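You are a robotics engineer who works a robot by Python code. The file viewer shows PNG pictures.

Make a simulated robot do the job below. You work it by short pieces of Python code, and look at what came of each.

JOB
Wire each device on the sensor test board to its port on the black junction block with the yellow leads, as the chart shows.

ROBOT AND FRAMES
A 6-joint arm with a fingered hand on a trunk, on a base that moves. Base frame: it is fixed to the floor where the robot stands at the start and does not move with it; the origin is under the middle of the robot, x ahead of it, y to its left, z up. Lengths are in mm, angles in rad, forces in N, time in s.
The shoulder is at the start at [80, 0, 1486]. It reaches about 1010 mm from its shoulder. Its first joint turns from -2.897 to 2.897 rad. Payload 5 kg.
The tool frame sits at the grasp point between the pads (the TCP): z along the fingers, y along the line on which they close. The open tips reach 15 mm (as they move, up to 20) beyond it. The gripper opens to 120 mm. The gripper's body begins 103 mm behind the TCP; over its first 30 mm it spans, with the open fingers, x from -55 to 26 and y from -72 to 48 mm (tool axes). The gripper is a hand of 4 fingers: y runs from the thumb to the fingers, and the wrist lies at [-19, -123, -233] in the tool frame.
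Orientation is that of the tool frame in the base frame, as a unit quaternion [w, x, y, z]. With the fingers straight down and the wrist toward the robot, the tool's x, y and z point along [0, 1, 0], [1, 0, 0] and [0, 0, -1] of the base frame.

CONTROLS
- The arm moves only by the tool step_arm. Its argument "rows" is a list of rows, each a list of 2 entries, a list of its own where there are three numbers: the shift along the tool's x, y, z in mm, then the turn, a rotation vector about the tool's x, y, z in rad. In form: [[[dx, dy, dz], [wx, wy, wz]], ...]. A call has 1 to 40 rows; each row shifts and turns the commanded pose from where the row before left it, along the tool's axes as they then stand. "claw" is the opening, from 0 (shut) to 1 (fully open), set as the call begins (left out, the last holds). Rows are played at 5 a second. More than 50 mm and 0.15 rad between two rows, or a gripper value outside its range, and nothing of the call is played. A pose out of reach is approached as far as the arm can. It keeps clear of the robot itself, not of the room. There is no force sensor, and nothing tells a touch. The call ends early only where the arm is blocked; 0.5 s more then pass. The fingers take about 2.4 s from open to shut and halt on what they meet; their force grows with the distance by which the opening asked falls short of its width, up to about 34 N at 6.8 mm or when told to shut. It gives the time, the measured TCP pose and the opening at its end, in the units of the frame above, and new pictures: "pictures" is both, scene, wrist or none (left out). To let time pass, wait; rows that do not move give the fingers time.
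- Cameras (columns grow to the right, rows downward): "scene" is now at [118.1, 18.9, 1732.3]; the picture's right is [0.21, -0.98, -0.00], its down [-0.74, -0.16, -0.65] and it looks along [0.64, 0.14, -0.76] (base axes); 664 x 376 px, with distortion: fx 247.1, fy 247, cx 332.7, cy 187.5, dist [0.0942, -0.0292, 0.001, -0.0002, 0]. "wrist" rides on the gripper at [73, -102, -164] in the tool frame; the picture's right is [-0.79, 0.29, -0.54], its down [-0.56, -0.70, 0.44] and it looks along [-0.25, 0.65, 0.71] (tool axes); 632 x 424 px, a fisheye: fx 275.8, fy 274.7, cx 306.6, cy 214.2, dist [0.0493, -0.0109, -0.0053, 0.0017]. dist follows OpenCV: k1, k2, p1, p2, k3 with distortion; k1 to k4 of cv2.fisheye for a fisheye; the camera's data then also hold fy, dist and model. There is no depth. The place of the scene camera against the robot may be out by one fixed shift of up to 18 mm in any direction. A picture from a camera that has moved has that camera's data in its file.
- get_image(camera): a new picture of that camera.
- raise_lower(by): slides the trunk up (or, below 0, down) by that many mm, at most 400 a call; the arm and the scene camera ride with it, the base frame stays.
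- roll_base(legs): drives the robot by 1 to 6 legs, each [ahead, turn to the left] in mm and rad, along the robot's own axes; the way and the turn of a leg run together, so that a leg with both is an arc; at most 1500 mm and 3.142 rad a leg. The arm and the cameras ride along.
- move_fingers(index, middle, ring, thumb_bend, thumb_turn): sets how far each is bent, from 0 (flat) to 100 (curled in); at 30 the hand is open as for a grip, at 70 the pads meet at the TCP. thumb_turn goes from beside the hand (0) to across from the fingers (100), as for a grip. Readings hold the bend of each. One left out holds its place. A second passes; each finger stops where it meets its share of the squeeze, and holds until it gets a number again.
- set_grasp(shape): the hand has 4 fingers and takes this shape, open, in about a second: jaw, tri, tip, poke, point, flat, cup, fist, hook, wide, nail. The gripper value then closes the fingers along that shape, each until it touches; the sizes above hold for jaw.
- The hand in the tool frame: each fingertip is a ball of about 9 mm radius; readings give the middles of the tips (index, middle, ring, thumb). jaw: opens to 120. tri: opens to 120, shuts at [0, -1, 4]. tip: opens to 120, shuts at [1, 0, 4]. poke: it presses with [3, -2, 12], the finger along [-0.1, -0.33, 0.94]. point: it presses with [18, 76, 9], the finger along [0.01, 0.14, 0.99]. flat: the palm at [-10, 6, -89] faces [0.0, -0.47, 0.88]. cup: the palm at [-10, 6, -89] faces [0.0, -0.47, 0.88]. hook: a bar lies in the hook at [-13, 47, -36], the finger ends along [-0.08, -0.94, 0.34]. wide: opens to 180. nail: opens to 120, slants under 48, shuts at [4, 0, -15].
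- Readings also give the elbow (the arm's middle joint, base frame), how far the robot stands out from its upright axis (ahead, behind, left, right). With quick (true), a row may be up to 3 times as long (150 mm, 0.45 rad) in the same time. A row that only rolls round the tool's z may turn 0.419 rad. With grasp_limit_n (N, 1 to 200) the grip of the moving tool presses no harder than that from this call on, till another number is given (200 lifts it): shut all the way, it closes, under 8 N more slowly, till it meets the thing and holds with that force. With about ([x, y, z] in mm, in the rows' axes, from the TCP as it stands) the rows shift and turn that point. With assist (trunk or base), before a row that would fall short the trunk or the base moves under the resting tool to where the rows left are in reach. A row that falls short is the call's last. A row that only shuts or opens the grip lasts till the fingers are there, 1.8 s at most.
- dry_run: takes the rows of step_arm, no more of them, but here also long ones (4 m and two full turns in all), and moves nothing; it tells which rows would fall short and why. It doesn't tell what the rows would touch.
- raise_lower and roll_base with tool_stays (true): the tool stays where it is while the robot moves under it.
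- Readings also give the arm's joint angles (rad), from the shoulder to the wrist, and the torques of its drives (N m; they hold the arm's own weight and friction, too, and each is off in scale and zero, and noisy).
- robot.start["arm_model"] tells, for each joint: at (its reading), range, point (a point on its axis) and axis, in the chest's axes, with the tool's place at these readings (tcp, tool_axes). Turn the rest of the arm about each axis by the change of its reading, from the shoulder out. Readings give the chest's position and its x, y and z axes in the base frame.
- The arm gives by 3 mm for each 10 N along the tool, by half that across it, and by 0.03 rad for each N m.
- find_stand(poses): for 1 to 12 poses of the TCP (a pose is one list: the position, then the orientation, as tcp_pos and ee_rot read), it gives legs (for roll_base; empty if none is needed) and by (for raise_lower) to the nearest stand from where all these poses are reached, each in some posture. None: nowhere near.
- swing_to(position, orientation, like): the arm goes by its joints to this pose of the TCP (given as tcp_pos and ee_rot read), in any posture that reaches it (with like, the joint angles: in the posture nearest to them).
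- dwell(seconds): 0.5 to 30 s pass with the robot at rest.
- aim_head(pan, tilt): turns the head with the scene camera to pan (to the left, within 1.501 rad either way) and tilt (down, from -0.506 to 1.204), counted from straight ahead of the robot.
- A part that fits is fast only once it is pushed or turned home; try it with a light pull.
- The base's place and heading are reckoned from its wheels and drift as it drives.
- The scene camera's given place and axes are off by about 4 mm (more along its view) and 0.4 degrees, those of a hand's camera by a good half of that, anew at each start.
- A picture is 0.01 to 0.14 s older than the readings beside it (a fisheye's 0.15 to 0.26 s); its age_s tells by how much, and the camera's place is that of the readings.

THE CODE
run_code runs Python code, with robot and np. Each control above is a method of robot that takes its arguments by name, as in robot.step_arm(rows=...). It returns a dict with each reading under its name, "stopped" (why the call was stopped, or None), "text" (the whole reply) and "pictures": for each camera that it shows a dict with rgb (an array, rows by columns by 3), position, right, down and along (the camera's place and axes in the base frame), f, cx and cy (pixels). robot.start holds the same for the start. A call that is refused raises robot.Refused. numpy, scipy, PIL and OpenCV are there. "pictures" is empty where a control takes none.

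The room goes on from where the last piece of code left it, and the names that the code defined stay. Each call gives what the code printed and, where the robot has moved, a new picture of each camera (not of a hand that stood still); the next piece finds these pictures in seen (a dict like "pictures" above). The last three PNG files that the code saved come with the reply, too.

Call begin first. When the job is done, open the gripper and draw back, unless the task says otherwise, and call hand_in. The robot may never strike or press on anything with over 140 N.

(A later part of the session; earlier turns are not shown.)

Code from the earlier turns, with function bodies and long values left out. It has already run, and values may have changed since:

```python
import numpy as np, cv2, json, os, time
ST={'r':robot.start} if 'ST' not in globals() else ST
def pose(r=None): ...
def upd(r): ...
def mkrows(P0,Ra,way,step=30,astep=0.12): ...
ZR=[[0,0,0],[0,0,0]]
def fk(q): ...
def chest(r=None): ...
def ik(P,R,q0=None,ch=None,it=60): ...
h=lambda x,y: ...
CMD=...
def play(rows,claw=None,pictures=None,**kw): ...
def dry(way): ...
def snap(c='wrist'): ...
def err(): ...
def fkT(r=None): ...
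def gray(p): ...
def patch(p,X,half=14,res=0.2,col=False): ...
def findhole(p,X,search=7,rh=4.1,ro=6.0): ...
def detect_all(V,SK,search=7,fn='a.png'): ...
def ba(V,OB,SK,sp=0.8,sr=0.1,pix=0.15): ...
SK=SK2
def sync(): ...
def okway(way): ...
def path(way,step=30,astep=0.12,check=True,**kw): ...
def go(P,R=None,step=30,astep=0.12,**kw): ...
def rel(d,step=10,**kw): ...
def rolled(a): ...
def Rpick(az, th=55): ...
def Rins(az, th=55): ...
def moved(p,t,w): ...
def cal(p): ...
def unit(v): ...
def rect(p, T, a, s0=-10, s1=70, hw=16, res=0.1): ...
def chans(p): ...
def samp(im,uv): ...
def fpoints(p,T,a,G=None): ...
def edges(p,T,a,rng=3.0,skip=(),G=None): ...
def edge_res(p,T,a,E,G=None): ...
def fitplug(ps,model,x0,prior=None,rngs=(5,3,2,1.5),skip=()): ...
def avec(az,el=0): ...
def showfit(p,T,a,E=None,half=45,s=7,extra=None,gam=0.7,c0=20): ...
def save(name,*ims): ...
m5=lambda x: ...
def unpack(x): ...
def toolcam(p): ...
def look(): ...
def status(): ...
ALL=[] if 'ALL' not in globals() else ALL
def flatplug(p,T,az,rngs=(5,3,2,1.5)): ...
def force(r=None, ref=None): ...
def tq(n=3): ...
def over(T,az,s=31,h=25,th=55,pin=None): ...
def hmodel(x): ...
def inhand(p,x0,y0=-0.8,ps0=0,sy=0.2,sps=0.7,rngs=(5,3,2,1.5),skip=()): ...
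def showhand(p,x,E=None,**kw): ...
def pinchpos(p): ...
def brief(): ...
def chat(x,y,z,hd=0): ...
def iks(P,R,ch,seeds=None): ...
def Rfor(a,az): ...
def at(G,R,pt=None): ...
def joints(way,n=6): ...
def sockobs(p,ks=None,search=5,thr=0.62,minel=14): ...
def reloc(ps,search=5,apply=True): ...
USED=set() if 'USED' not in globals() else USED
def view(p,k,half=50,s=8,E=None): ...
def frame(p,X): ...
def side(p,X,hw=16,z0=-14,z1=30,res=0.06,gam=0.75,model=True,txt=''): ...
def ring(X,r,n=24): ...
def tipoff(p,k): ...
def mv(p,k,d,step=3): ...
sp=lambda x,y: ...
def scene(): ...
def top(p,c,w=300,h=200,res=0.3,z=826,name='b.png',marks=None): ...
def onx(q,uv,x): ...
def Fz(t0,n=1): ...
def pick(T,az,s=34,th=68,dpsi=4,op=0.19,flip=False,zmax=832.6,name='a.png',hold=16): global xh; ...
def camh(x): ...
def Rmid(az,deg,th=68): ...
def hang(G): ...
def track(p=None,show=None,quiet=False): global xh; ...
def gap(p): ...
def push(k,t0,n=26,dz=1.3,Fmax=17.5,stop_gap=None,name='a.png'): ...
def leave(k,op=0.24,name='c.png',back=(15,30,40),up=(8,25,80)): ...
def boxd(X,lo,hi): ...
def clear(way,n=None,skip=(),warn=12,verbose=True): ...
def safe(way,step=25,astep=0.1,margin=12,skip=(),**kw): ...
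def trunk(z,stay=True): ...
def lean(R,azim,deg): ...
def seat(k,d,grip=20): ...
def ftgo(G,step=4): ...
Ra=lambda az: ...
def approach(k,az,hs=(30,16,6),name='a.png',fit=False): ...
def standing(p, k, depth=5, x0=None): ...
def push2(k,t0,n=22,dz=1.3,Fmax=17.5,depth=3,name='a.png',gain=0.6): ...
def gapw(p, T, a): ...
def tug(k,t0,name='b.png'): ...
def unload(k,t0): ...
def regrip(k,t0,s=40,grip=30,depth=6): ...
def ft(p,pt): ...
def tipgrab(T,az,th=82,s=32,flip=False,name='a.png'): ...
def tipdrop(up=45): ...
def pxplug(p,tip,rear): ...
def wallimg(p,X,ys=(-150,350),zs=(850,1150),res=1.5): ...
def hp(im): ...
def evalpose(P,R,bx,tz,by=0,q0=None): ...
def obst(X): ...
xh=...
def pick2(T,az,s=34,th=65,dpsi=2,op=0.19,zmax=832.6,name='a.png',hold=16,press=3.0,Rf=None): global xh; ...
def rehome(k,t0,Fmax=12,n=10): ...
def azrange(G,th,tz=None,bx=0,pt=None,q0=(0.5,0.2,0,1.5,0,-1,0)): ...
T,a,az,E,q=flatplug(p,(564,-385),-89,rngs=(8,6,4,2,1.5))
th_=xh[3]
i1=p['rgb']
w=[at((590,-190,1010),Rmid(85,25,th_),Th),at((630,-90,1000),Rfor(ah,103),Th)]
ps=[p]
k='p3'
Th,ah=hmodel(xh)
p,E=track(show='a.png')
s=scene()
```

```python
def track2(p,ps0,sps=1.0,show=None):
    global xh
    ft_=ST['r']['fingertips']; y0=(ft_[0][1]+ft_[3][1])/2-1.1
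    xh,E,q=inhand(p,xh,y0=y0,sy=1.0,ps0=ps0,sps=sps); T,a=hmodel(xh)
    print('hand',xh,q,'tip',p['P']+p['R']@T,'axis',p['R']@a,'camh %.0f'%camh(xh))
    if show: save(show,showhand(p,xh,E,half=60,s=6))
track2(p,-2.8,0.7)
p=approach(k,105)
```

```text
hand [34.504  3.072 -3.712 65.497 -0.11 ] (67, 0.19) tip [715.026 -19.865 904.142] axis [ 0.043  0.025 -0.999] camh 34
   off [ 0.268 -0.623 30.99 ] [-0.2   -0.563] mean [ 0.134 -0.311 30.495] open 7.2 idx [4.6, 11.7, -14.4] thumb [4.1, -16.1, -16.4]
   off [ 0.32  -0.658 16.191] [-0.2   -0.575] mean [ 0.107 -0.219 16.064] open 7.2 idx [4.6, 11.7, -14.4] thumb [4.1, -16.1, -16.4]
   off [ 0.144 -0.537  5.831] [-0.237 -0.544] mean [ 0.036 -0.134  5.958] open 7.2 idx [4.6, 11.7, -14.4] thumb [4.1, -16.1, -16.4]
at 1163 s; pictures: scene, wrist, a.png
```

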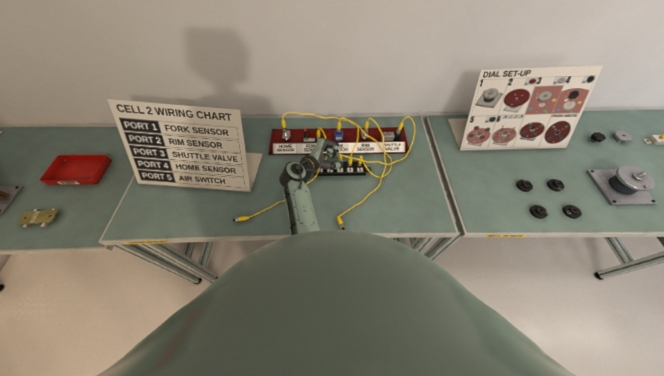

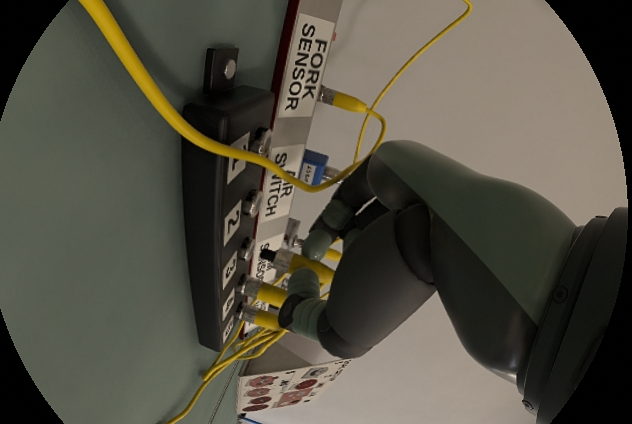

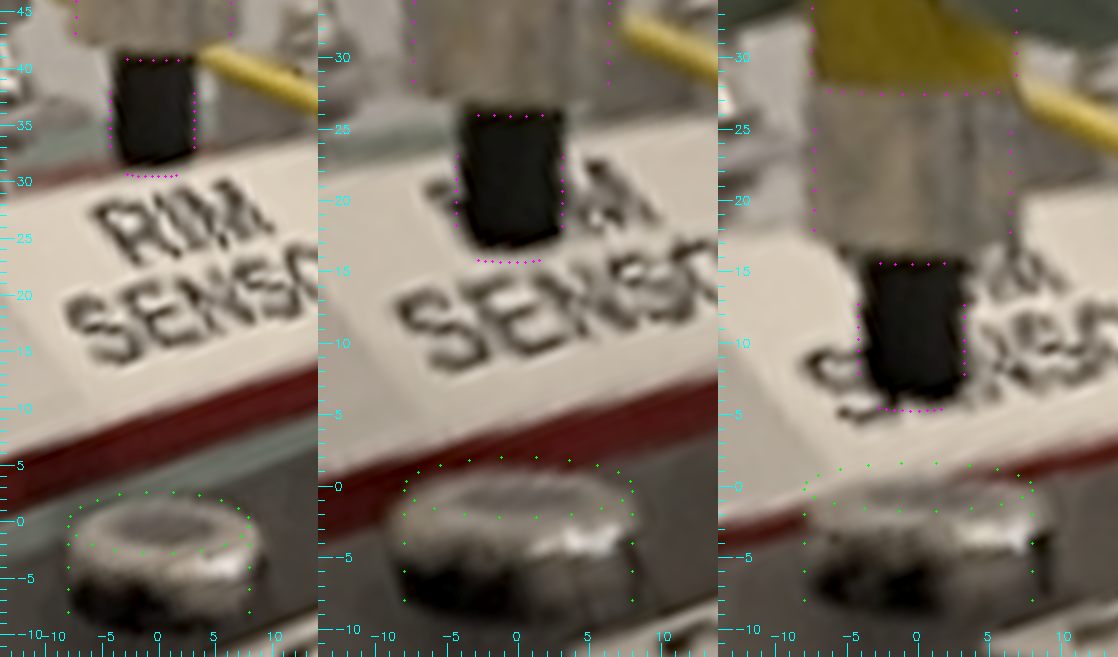

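```python
mv(p,k,[0,0.7,-3.8]); mv(p,k,[0,0,-1.2]); t0=tq(3); p=look(); print(tipoff(p,k))
save('a.png',side(p,SK[k],z0=-12,z1=24,res=0.06,hw=14,gam=0.6))
```

```text
(array([0.202, 0.991, 2.273]), array([-0.271, -0.61 ]))
at 1165 s; pictures: scene, wrist, a.png
```

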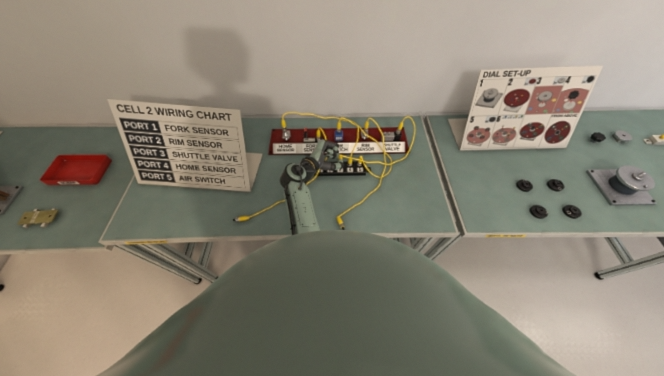

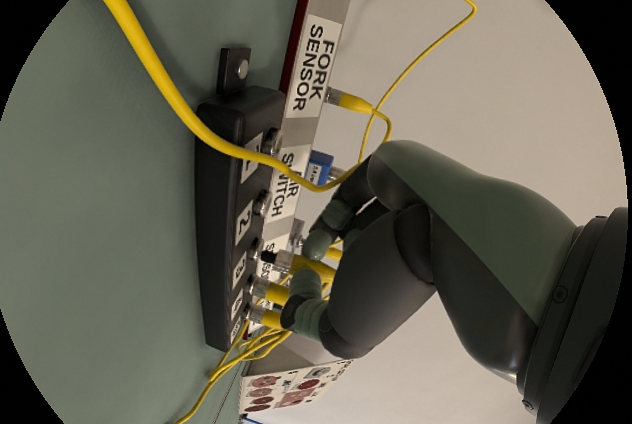

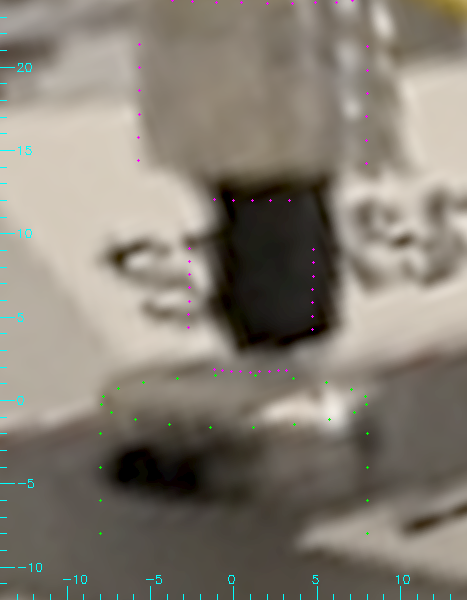

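```python
print(brief()); xg=xh.copy(); p,E=track(p); p,E=track(p,show='a.png')
s=scene(); save('b.png',cv2.resize(s['rgb'][110:200,270:400],None,fx=8,fy=8,interpolation=cv2.INTER_CUBIC))
save('c.png',cv2.resize(p['rgb'][150:380,220:420],None,fx=4,fy=4,interpolation=cv2.INTER_CUBIC))
```

```text
open 7.3 idx [4.6, 11.7, -14.4] thumb [2.9, -15.9, -16.2]
hand [33.398  3.525 -3.335 64.986 -3.207] (62, 0.3) tip [711.658 -25.774 853.635] axis [-0.046 -0.012 -0.999] camh 29 open 7.3 idx [4.6, 11.7, -14.4] thumb [2.9, -15.9, -16.2]
hand [33.389  3.486 -3.358 64.998 -3.192] (62, 0.27) tip [711.633 -25.733 853.643] axis [-0.046 -0.012 -0.999] camh 29 open 7.3 idx [4.6, 11.7, -14.4] thumb [2.9, -15.9, -16.2]
at 1165 s; pictures: a.png, b.png, c.png
```

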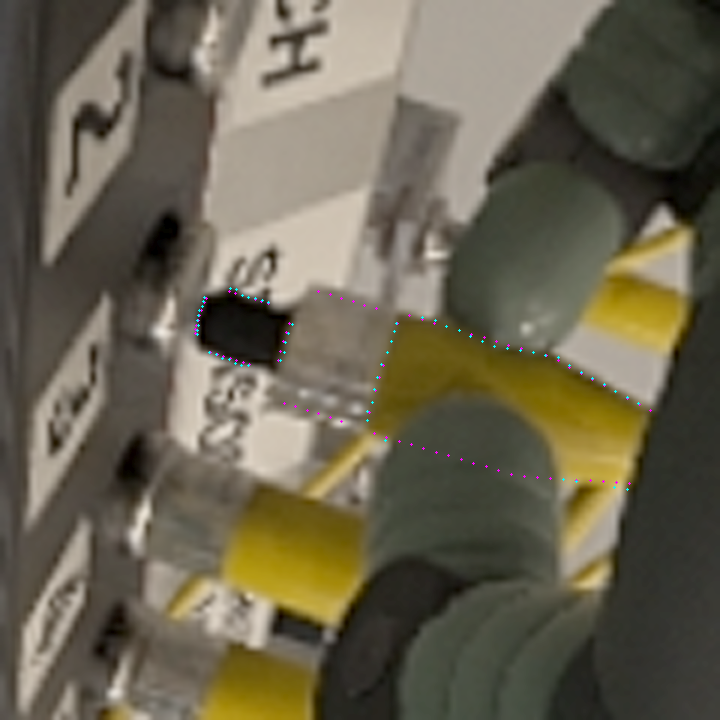

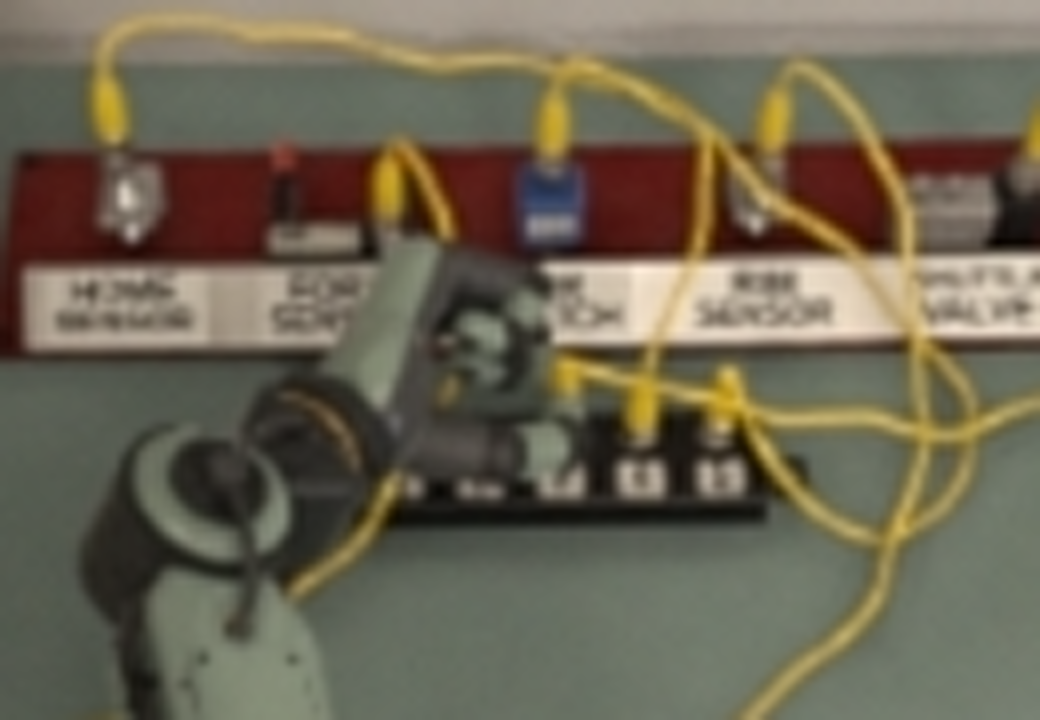

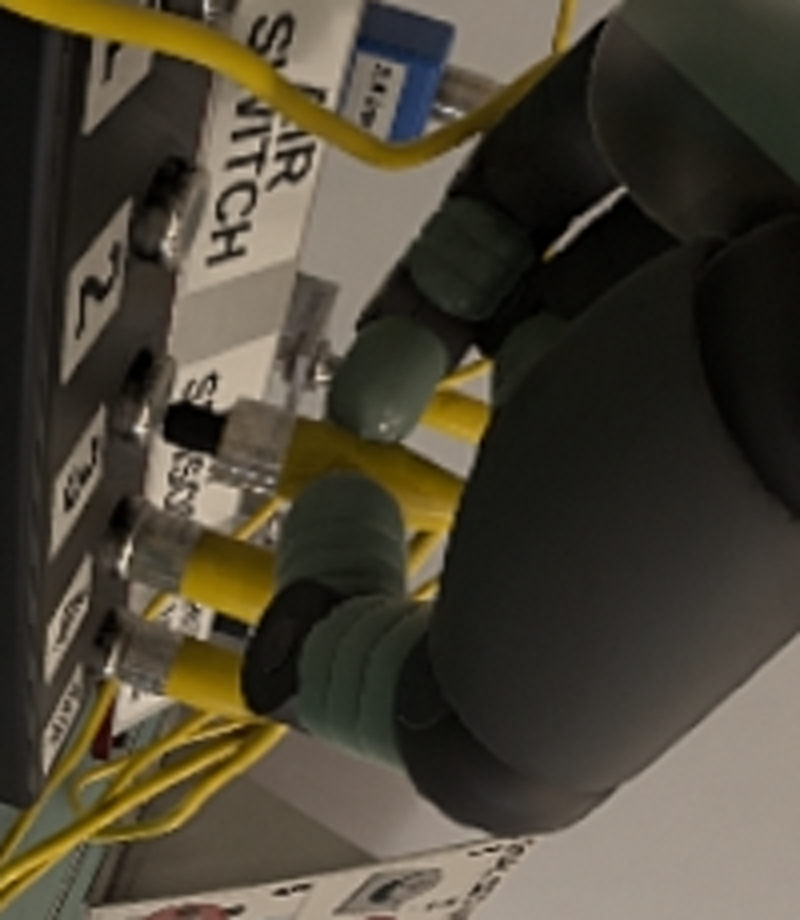

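```python
mv(p,k,[0,0,2]); p=approach(k,105,hs=(5,3.5,2.5))
```

```text
off [-0.299 -0.163  5.432] [0.207 0.164] mean [-0.149 -0.082  5.216] open 7.3 idx [4.6, 11.7, -14.4] thumb [2.9, -15.9, -16.2]
   off [-0.262 -0.894  3.38 ] [0.239 0.223] mean [-0.087 -0.298  3.46 ] open 7.3 idx [4.6, 11.7, -14.4] thumb [2.9, -15.9, -16.2]
   off [ 0.933 -0.591  3.053] [0.188 0.162] mean [ 0.233 -0.148  2.638] open 7.3 idx [4.6, 11.7, -14.4] thumb [2.9, -15.9, -16.2]
at 1169 s; pictures: scene, wrist, a.png
```

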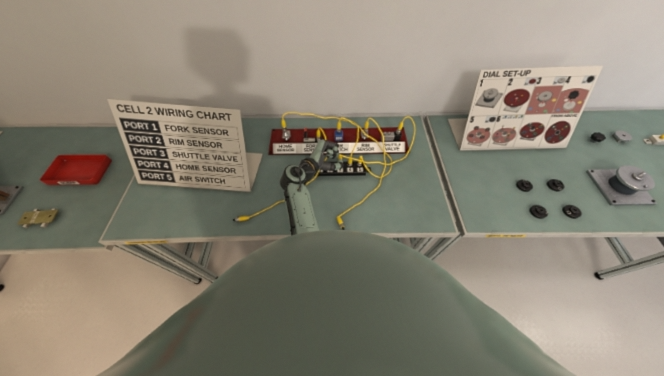

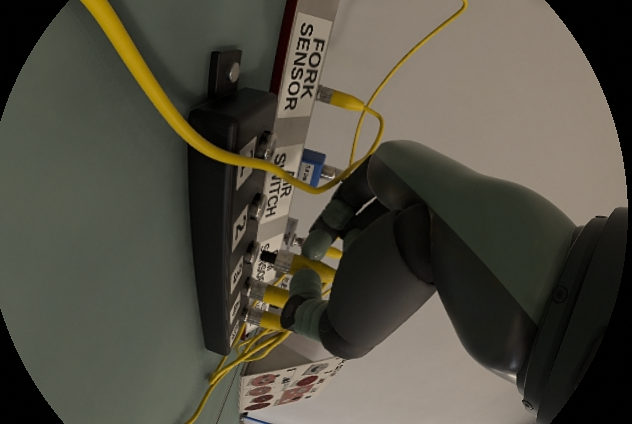

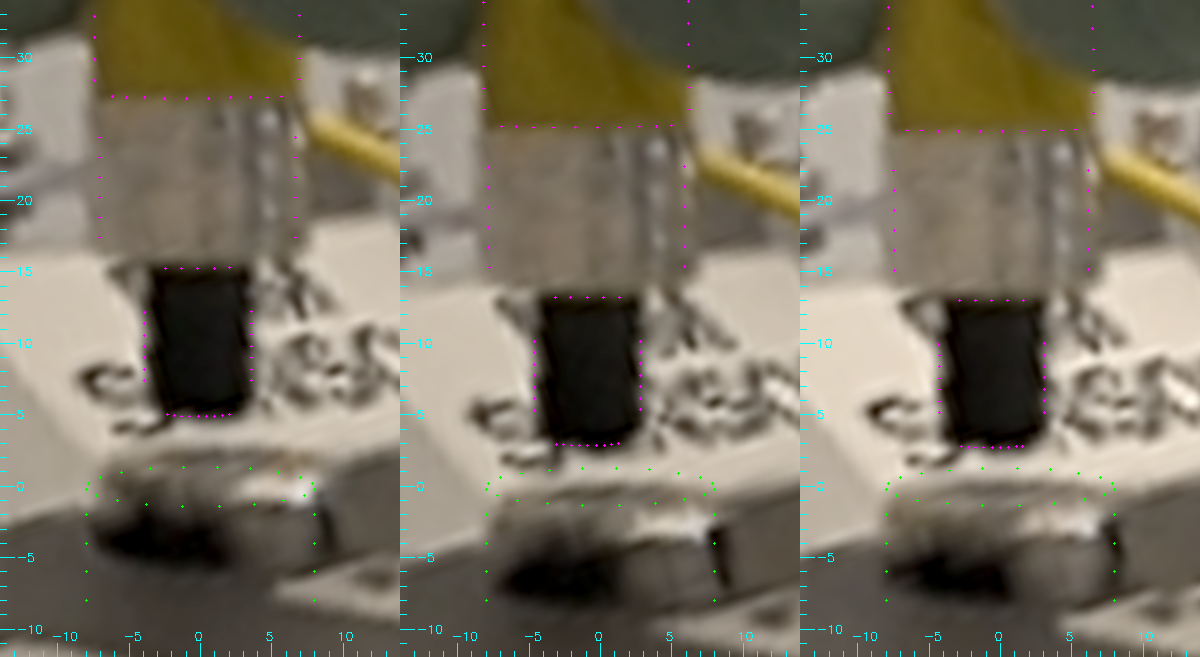

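```python
mv(p,k,[0,0.35,-1.0]); mv(p,k,[0,0,-1.0]); t0=tq(3)
push(k,t0,stop_gap=7.5,n=9)
```

```text
0 [ 1.  -0.8  0.3] F [ 0.4  0.3 -0.7] gap 10.9 7.3
1 [ 0.3  0.4 -1.1] F [-0.3 -0.2  2. ] gap 9.9 7.3
2 [-0.4  0.5 -1.6] F [ 0.4 -0.3  2.4] gap 9.0 7.3
3 [-0.2  0.5 -2. ] F [-0.1 -0.4  3.5] gap 8.2 5.4
4 [-0.5  0.4 -2.3] F [ 0.7 -0.1  4.2] gap 8.5 5.6
5 [-0.3 -0.1 -4. ] F [1.  0.4 5.2] gap 6.5 5.6
at 1175 s; pictures: scene, wrist, a.png
```

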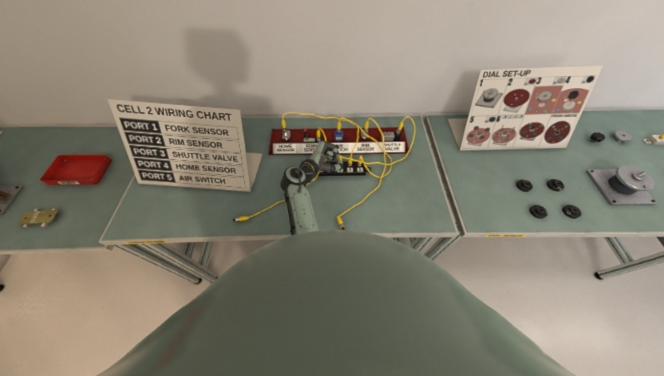

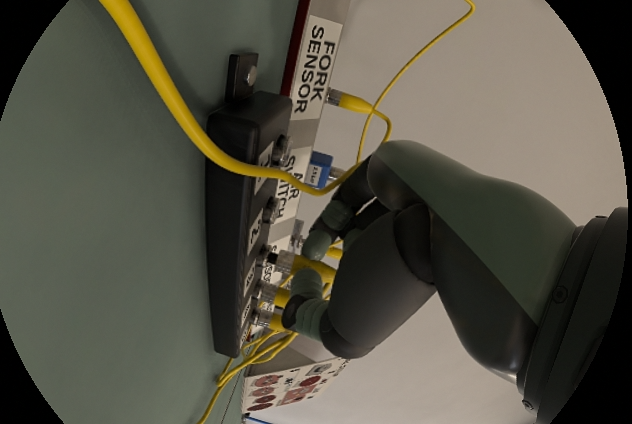

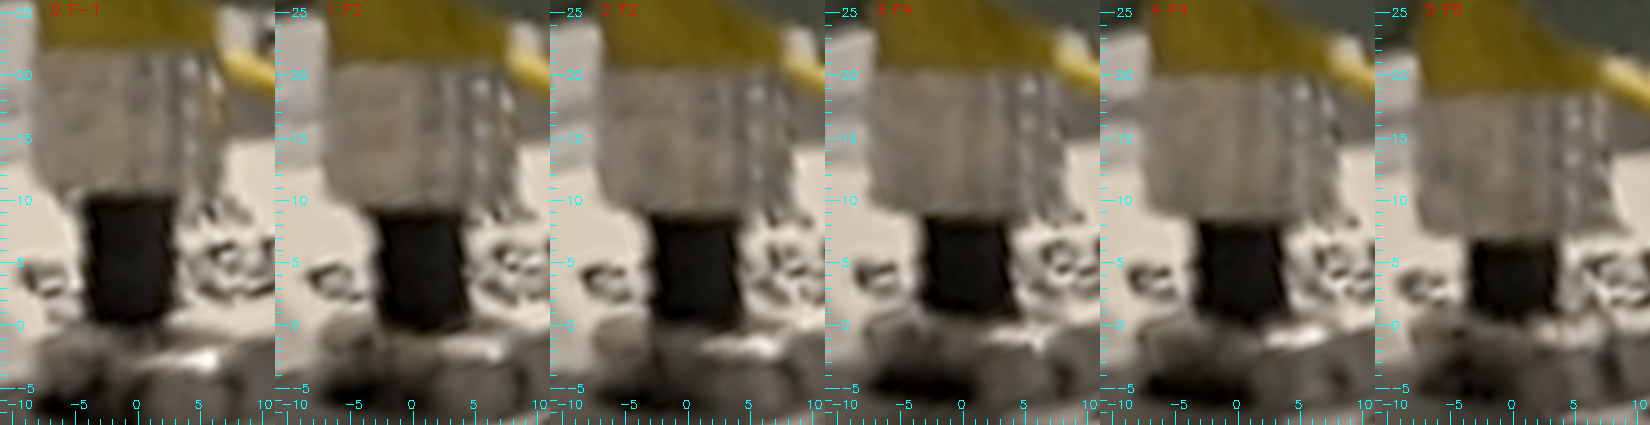

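```python
play([ZR]*2,claw=0.0,grasp_limit_n=20)
done=push2(k,t0,n=4,Fmax=9.5,depth=4,gain=0.5); print(done,brief())
```

```text
0 F [ 3.3 -3.1  6.3] depth 4.5 gap 6.1 tilt 4.0  grip at 33.0 range -3.0 (49, 0.19) 4.0
1 F [ 5.4 -5.7  5.9] depth 4.4 gap 5.9 tilt 4.4  grip at 32.6 range -3.1 (48, 0.27) 4.0
2 F [ 4.7 -5.   7.4] depth 5.2 gap 5.8 tilt 3.8  grip at 32.2 range -2.7 (49, 0.3) 4.1
3 F [ 5.5 -6.5  8. ] depth 6.3 gap 5.4 tilt 3.4  grip at 31.2 range -3.4 (42, 0.21) 4.2
False open 4.2 idx [9.3, 11.6, -13.1] thumb [0.1, -14.3, -16.7]
at 1178 s; pictures: scene, wrist, a.png
```

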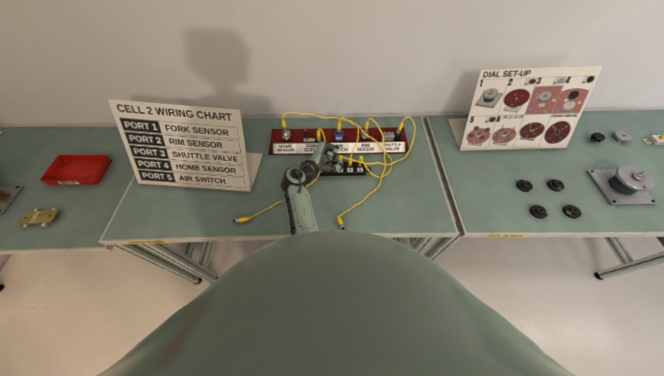

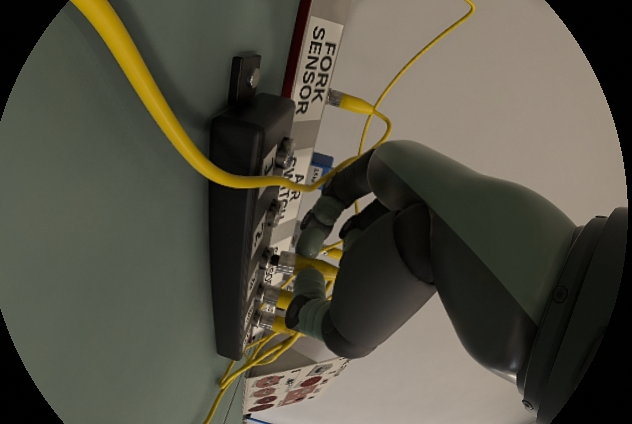

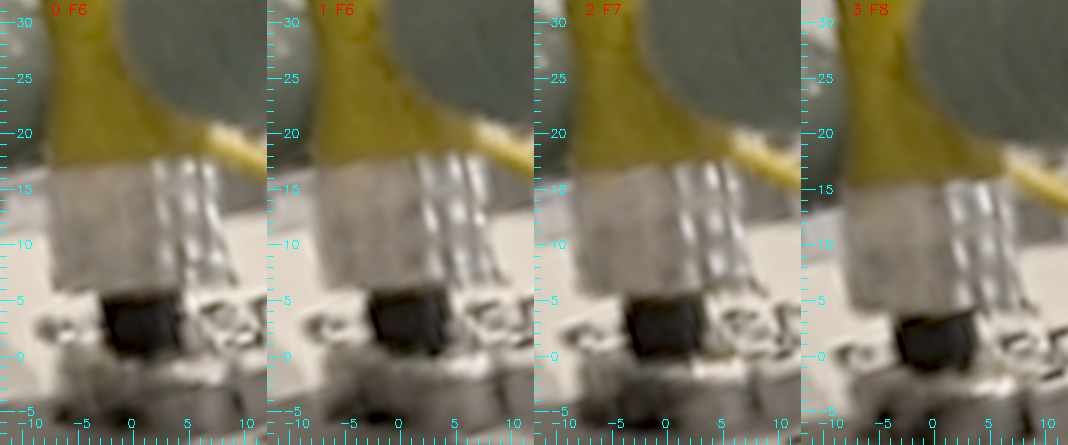

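```python
t0=regrip(k,t0,depth=5.5)
p=look(); save('a.png',side(p,SK[k],hw=20,z0=-10,z1=50,res=0.09,model=None,gam=0.6))
```

```text
unloaded [6.637 2.281 1.437]
[ 1.284  2.87  -5.439 -1.79   0.034] (57, 0.24) [  0.838  -0.686 -14.277]
[ 0.414  4.829 -0.562 -1.996  0.012] (60, 0.22) [  5.855  -4.36  -20.55 ]
open 6.6 idx [6.5, 10.9, -14.6] thumb [3.3, -14.7, -16.5] [ 1.201 -0.111  0.784] [ 0.148  4.599  3.17  -0.861  0.022]
at 1188 s; pictures: scene, wrist, a.png
```

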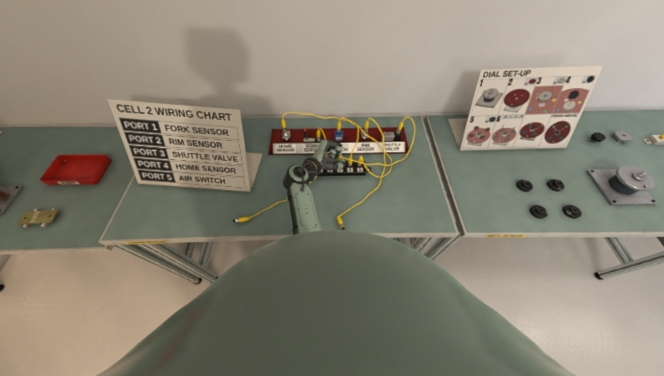

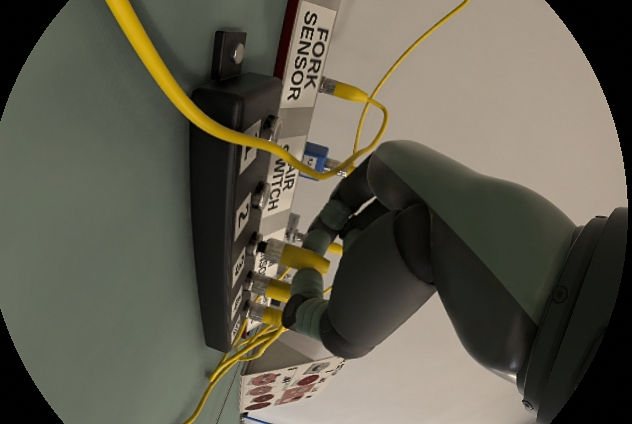

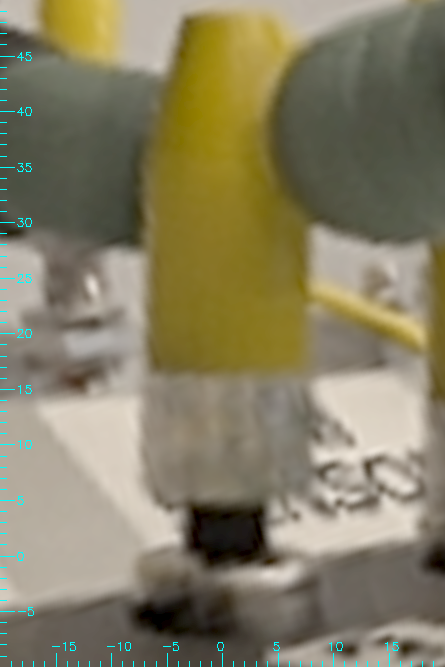

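```python
done=push2(k,t0,Fmax=20,depth=5,gain=0.4,n=16); print(done,brief(),pose()[0]-CMD[0])
```

```text
0 F [ 1.6 -0.   3. ] depth 4.2 gap 5.3 tilt -0.7  grip at 40.0 range 4.6 (55, 0.19) 6.9
1 F [ 2.2 -1.   4.5] depth 4.4 gap 5.7 tilt 0.1  grip at 40.1 range 4.5 (55, 0.2) 6.9
2 F [ 3.8 -1.6  5.2] depth 4.1 gap 4.9 tilt -0.3  grip at 39.7 range 5.2 (54, 0.22) 6.8
3 F [ 2.7 -0.7  8.1] depth 4.6 gap 5.1 tilt 0.1  grip at 39.9 range 4.8 (55, 0.24) 6.8
4 F [ 2.3 -0.9  9.4] depth 4.5 gap 5.7 tilt -0.0  grip at 39.1 range 4.5 (52, 0.21) 6.9
5 F [ 3.4 -0.8 11. ] depth 5.2 gap 5.0 tilt 0.7  grip at 38.9 range 3.7 (55, 0.18) 6.9
6 F [ 2.  -0.5 12.9] depth 5.1 gap 4.2 tilt 0.4  grip at 38.8 range 3.1 (52, 0.18) 6.9
7 F [ 2.2 -0.7 10.1] depth 7.0 gap 2.5 tilt 0.8  grip at 37.2 range 4.0 (50, 0.18) 6.9
8 F [ 3.4 -0.6 10.4] depth 8.9 gap 0.0 tilt -0.3  grip at 38.6 range 3.8 (48, 0.21) 6.8
9 F [ 4.6 -0.9 12.8] depth 9.4 gap 0.0 tilt 0.8  grip at 39.2 range 3.5 (45, 0.19) 6.8
True open 6.8 idx [6.5, 10.9, -14.6] thumb [0.8, -13.7, -17.9] [0.25  2.831 6.491]
at 1192 s; pictures: scene, wrist, a.png
```

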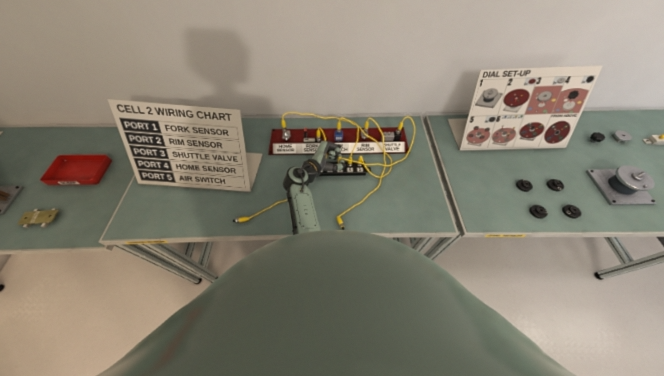

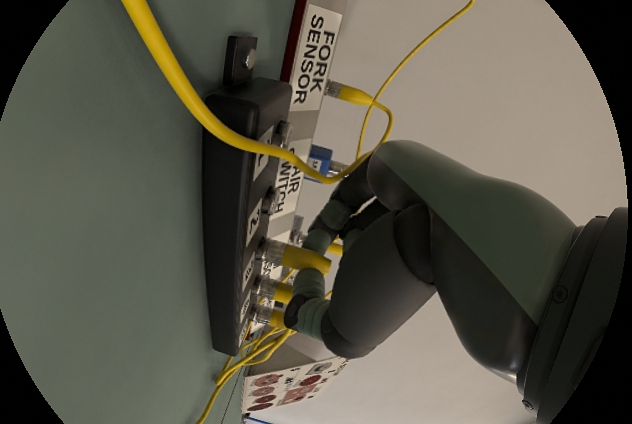

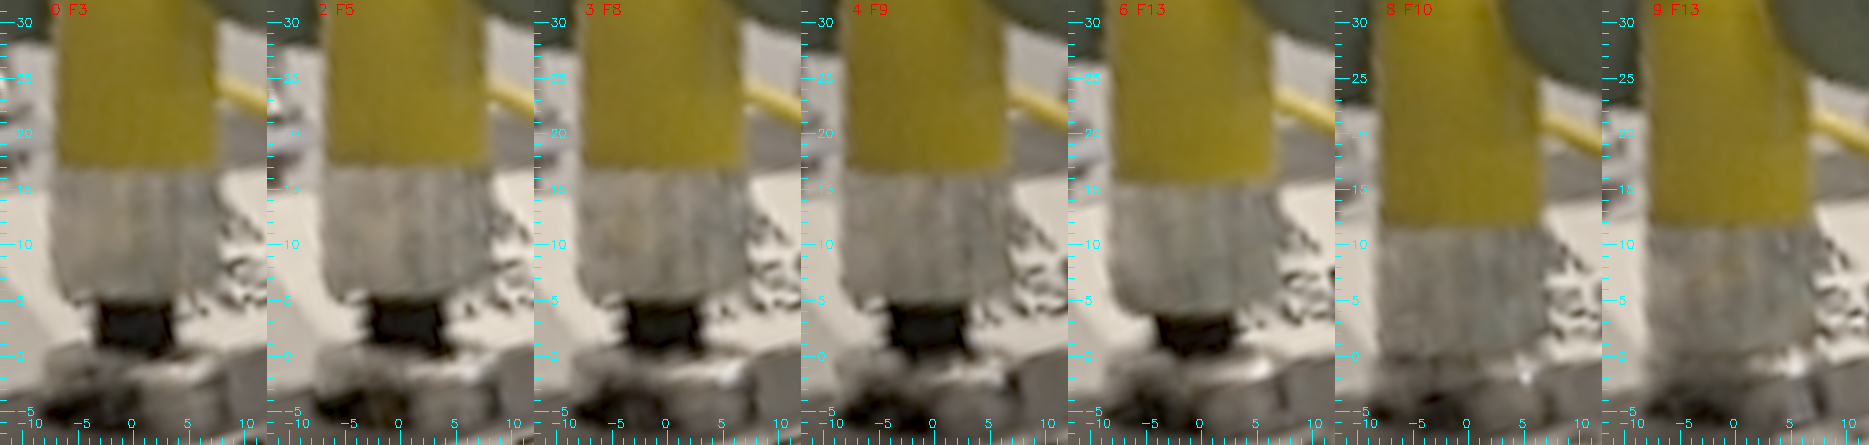

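```python
def finish(k,t0):
    mv(ALL[-1],k,[0,0,-1.5]); print(force(ref=t0))
    ok=tug(k,t0); print('held',ok)
    im=rehome(k,t0,Fmax=14); save('a.png',im)
    USED.add(k); play([ZR]*3,claw=0.24); u=CMD[1][:,2].copy(); u[2]=0; u=unit(u); ims=[]
    for d,st in ((-15*u+[0,0,4],5),(-20*u+[-8,0,10],8)):
        rel(d,step=st); ims.append(side(look(),SK[k],hw=25,z0=-15,z1=50,res=0.11,model=None))
    save('c.png',*ims)
finish(k,t0)
```

```text
[ 3.359 -0.788 15.136]
tug F 7.5 gap 0.0 depth 9.1
tug F 2.3 gap 0.0 depth 9.4
tug F 0.3 gap 0.0 depth 8.9
tug F -1.7 gap 0.0 depth 9.5
tug F -3.8 gap 0.0 depth 9.7
held True
pressed [-0.778 -2.101 16.022] 7.647200127380643
rest [ 2.539 -1.954  5.021] [0.5 1.4 2.1]
at 1202 s; pictures: scene, wrist, b.png, a.png, c.png
```

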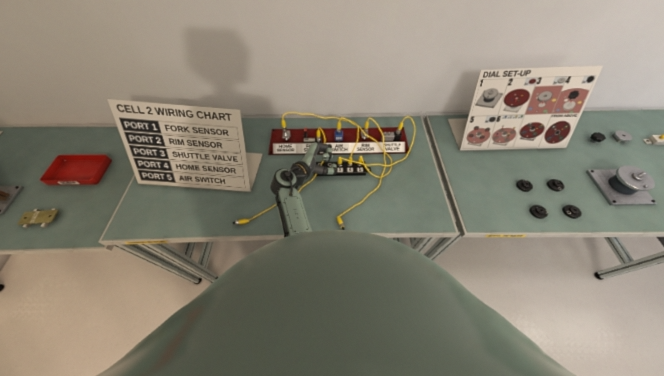

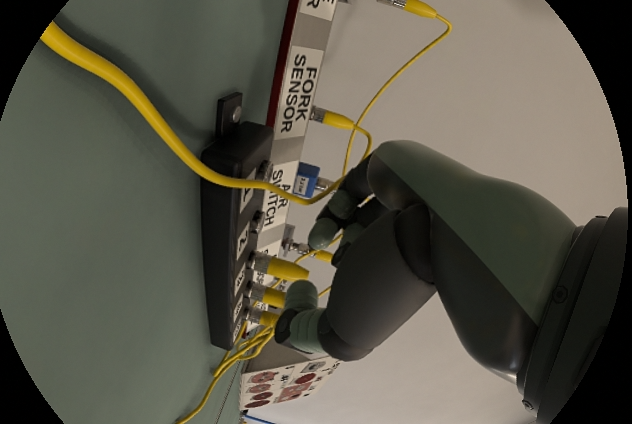

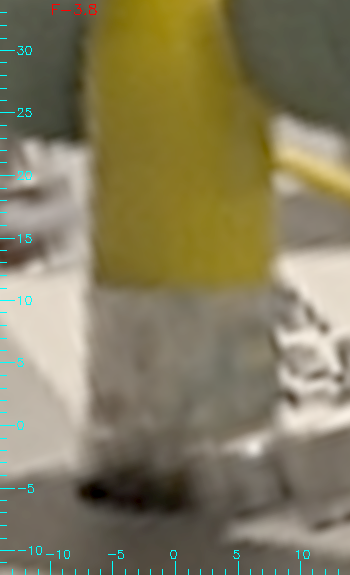

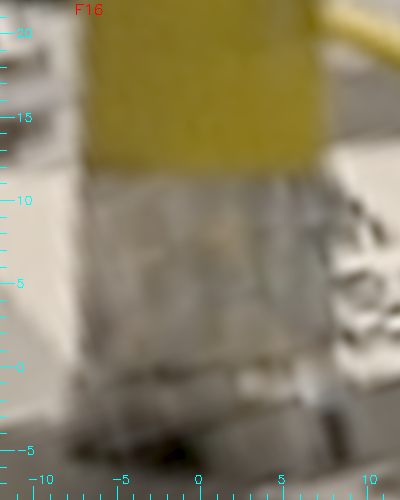

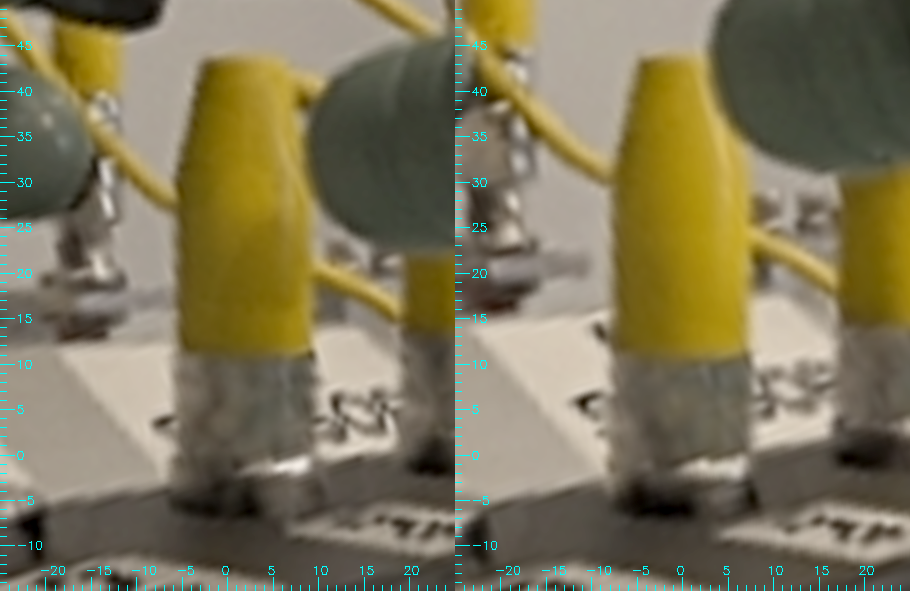

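```python
safe([(CMD[0]+[-20,0,25],None),(CMD[0]+[-65,0,75],None)],step=12,margin=5)
safe([at((600,20,1000),Rmid(105,45,65))],step=25,margin=8); trunk(1486)
safe([at((540,-110,930),Rpick(110,65))],step=25,margin=8)
p=look(); top(p,(480,-20),w=260,h=200,res=0.28,z=827,name='a.png')
s=scene(); top(s,(700,-20),w=960,h=640,res=1.1,z=826)
```

```text
q [-0.34  0.18  0.    1.55 -1.1  -1.05 -0.08] e 0.0 elbow z 1007
  q [-0.38  0.1   0.    1.81 -1.05 -1.16 -0.23] e 0.0 elbow z 999
  clearance {'p3': (42.0, 'ipip', 0), 'block': (54.0, 'ipip', 0), 'p2': (55.4, 'ipip', 0), 'p1': (56.3, 'ipip', 0), 'table': (57.9, 'cam', 0)}
  q [-0.1   0.19  0.    2.13 -0.17 -1.61 -0.35] e 0.0 elbow z 1008
  clearance {}
trunk 1487.9
  q [ 0.59  0.21  0.    1.53  0.76 -1.61 -0.71] e 0.0 elbow z 1097
  clearance {}
at 1210 s; pictures: scene, wrist, a.png, b.png
```

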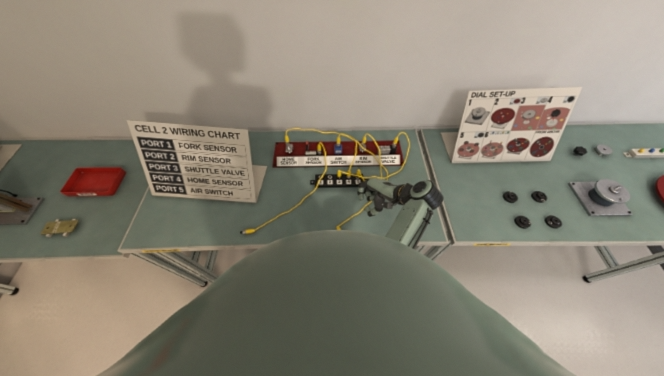

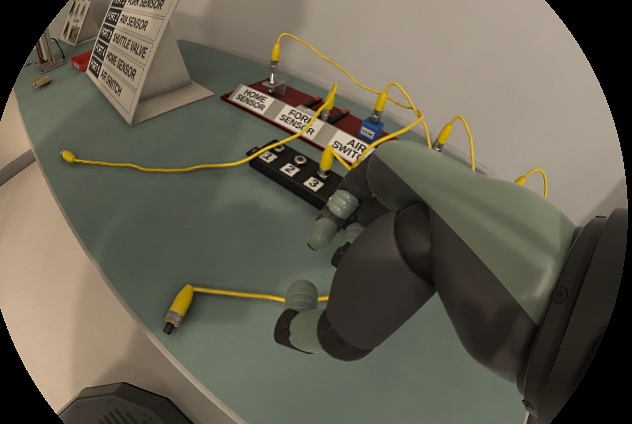

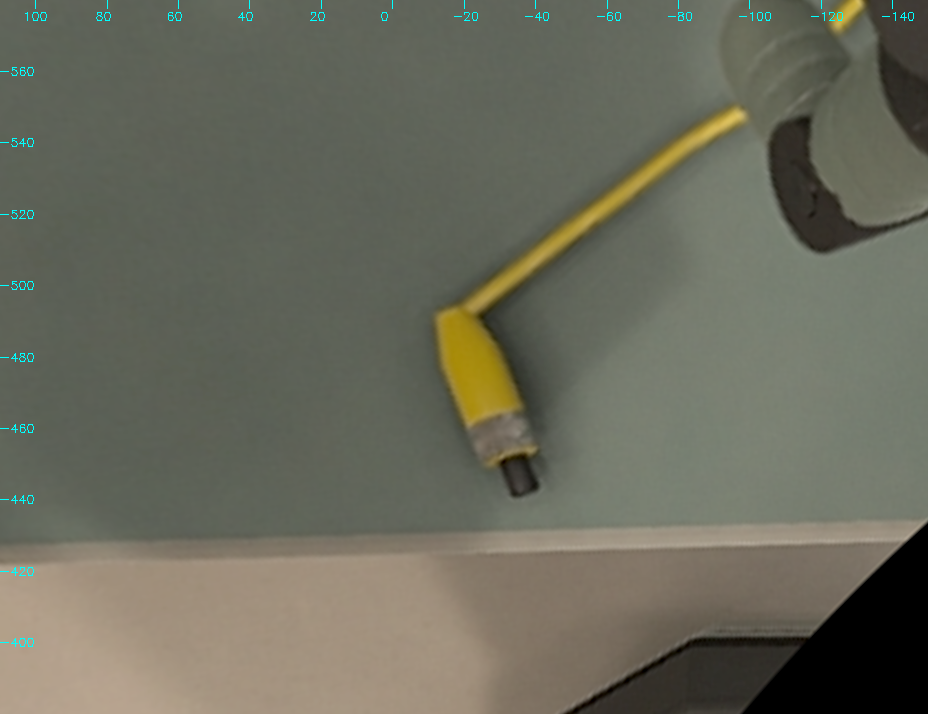

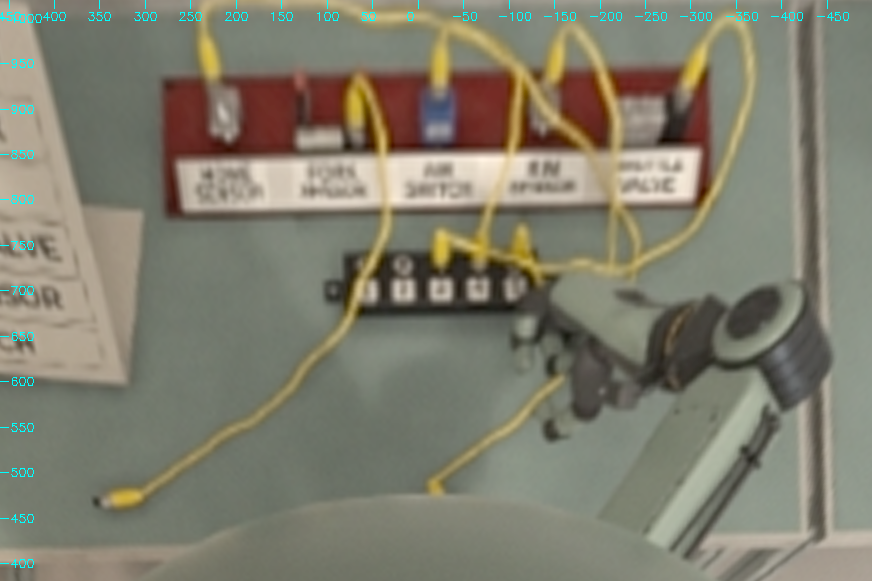

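```python
safe([at((530,100,960),Rpick(105,65)),at((480,300,890),Rpick(100,65))],step=30,margin=8)
p=look(); T,a,az,E,q=flatplug(p,(468,356),97,rngs=(9,6,4,2,1.5)); print(T,az,q); save('a.png',showfit(p,T,a,E,half=60,s=5))
```

```text
q [ 0.11 -0.02  0.    1.9   0.57 -1.37 -0.19] e 0.0 elbow z 1080
  q [-0.51 -0.09  0.    1.77  0.15 -0.93  0.44] e 0.0 elbow z 1078
  clearance {'table': (59.4, 'rpip', 1)}
[466.114 351.672 829.6  ] 98.94981965906098 (74, 0.1)
at 1214 s; pictures: scene, wrist, a.png
```

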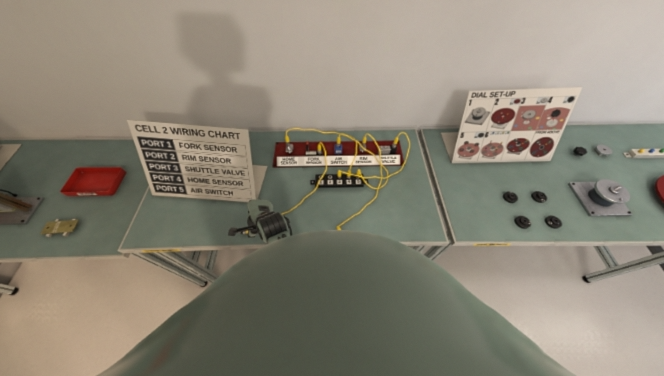

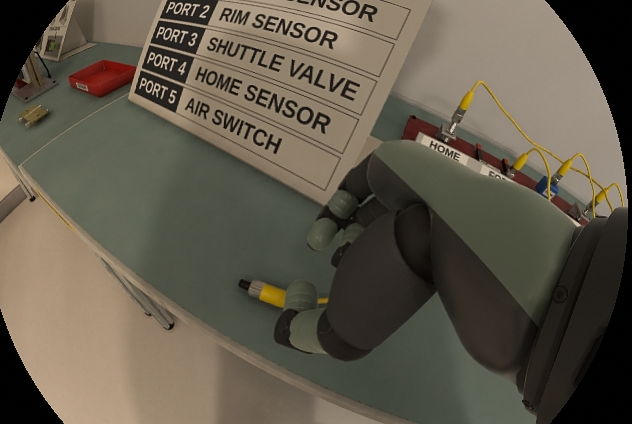

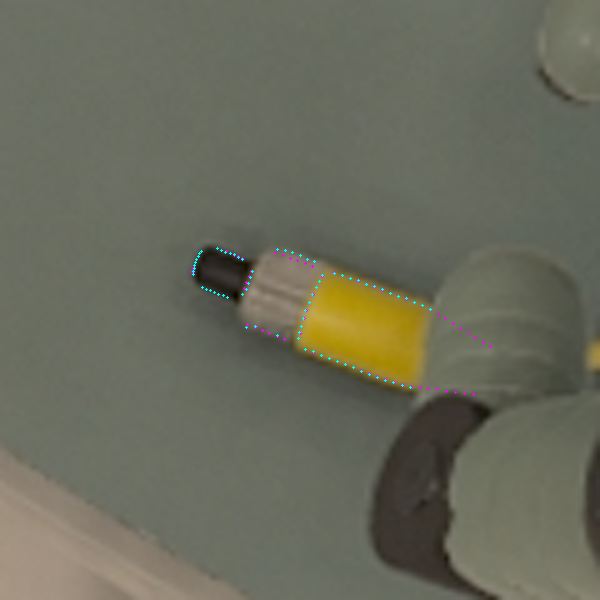

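```python
pick2(T,az,s=34,th=65,dpsi=2)
Th,ah=hmodel(xh); th_=xh[3]
assert ST['r']['opening']>6.5 and xh[1]<3.5
w=[at((490,345,900),Rpick(101,th_),Th),at((545,340,1130),Rmid(103,30,th_),Th)]
safe(w,step=22,margin=0); p,E=track()
s=scene(); top(s,(700,100),w=800,h=600,res=1.1,z=826)
```

```text
plug [468.376 351.391 829.6  ] 99.09564061570146 (69, 0.11) [ -0.628  -1.888 -20.187]
touch 4 [0.633 1.06  3.477] contact z 830.4 [473.138 317.041 831.022] open 23.9 idx [4.0, 20.4, -14.9] thumb [2.6, -21.2, -16.5]
shut [-1.874  0.674  2.49 ] open 10.6 idx [4.8, 11.7, -14.9] thumb [4.5, -18.4, -17.0]
lift open 9.0 idx [5.1, 12.5, -14.0] thumb [3.1, -17.8, -16.1]
hand [34.651  1.722 -4.122 62.989 -3.133] (77, 0.19) tip [461.943 348.922 835.351] axis [-0.245  0.969 -0.031] camh 36 open 7.7 idx [5.0, 11.3, -13.9] thumb [4.0, -17.0, -17.1]
  q [-0.48 -0.03  0.    1.73  0.22 -0.95  0.4 ] e 0.0 elbow z 1079
  q [-0.65  0.43  0.    2.01 -0.3  -1.84  0.24] e 0.0 elbow z 1132
  clearance {'table': (38.2, 'rpip', 0)}
hand [34.626  2.135 -4.018 62.873 -3.715] (71, 0.13) tip [ 543.479  340.624 1128.192] axis [-0.253  0.829 -0.499] camh 36 open 7.3 idx [5.0, 11.3, -13.9] thumb [4.0, -17.0, -17.1]
at 1231 s; pictures: scene, wrist, a.png, b.png
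```

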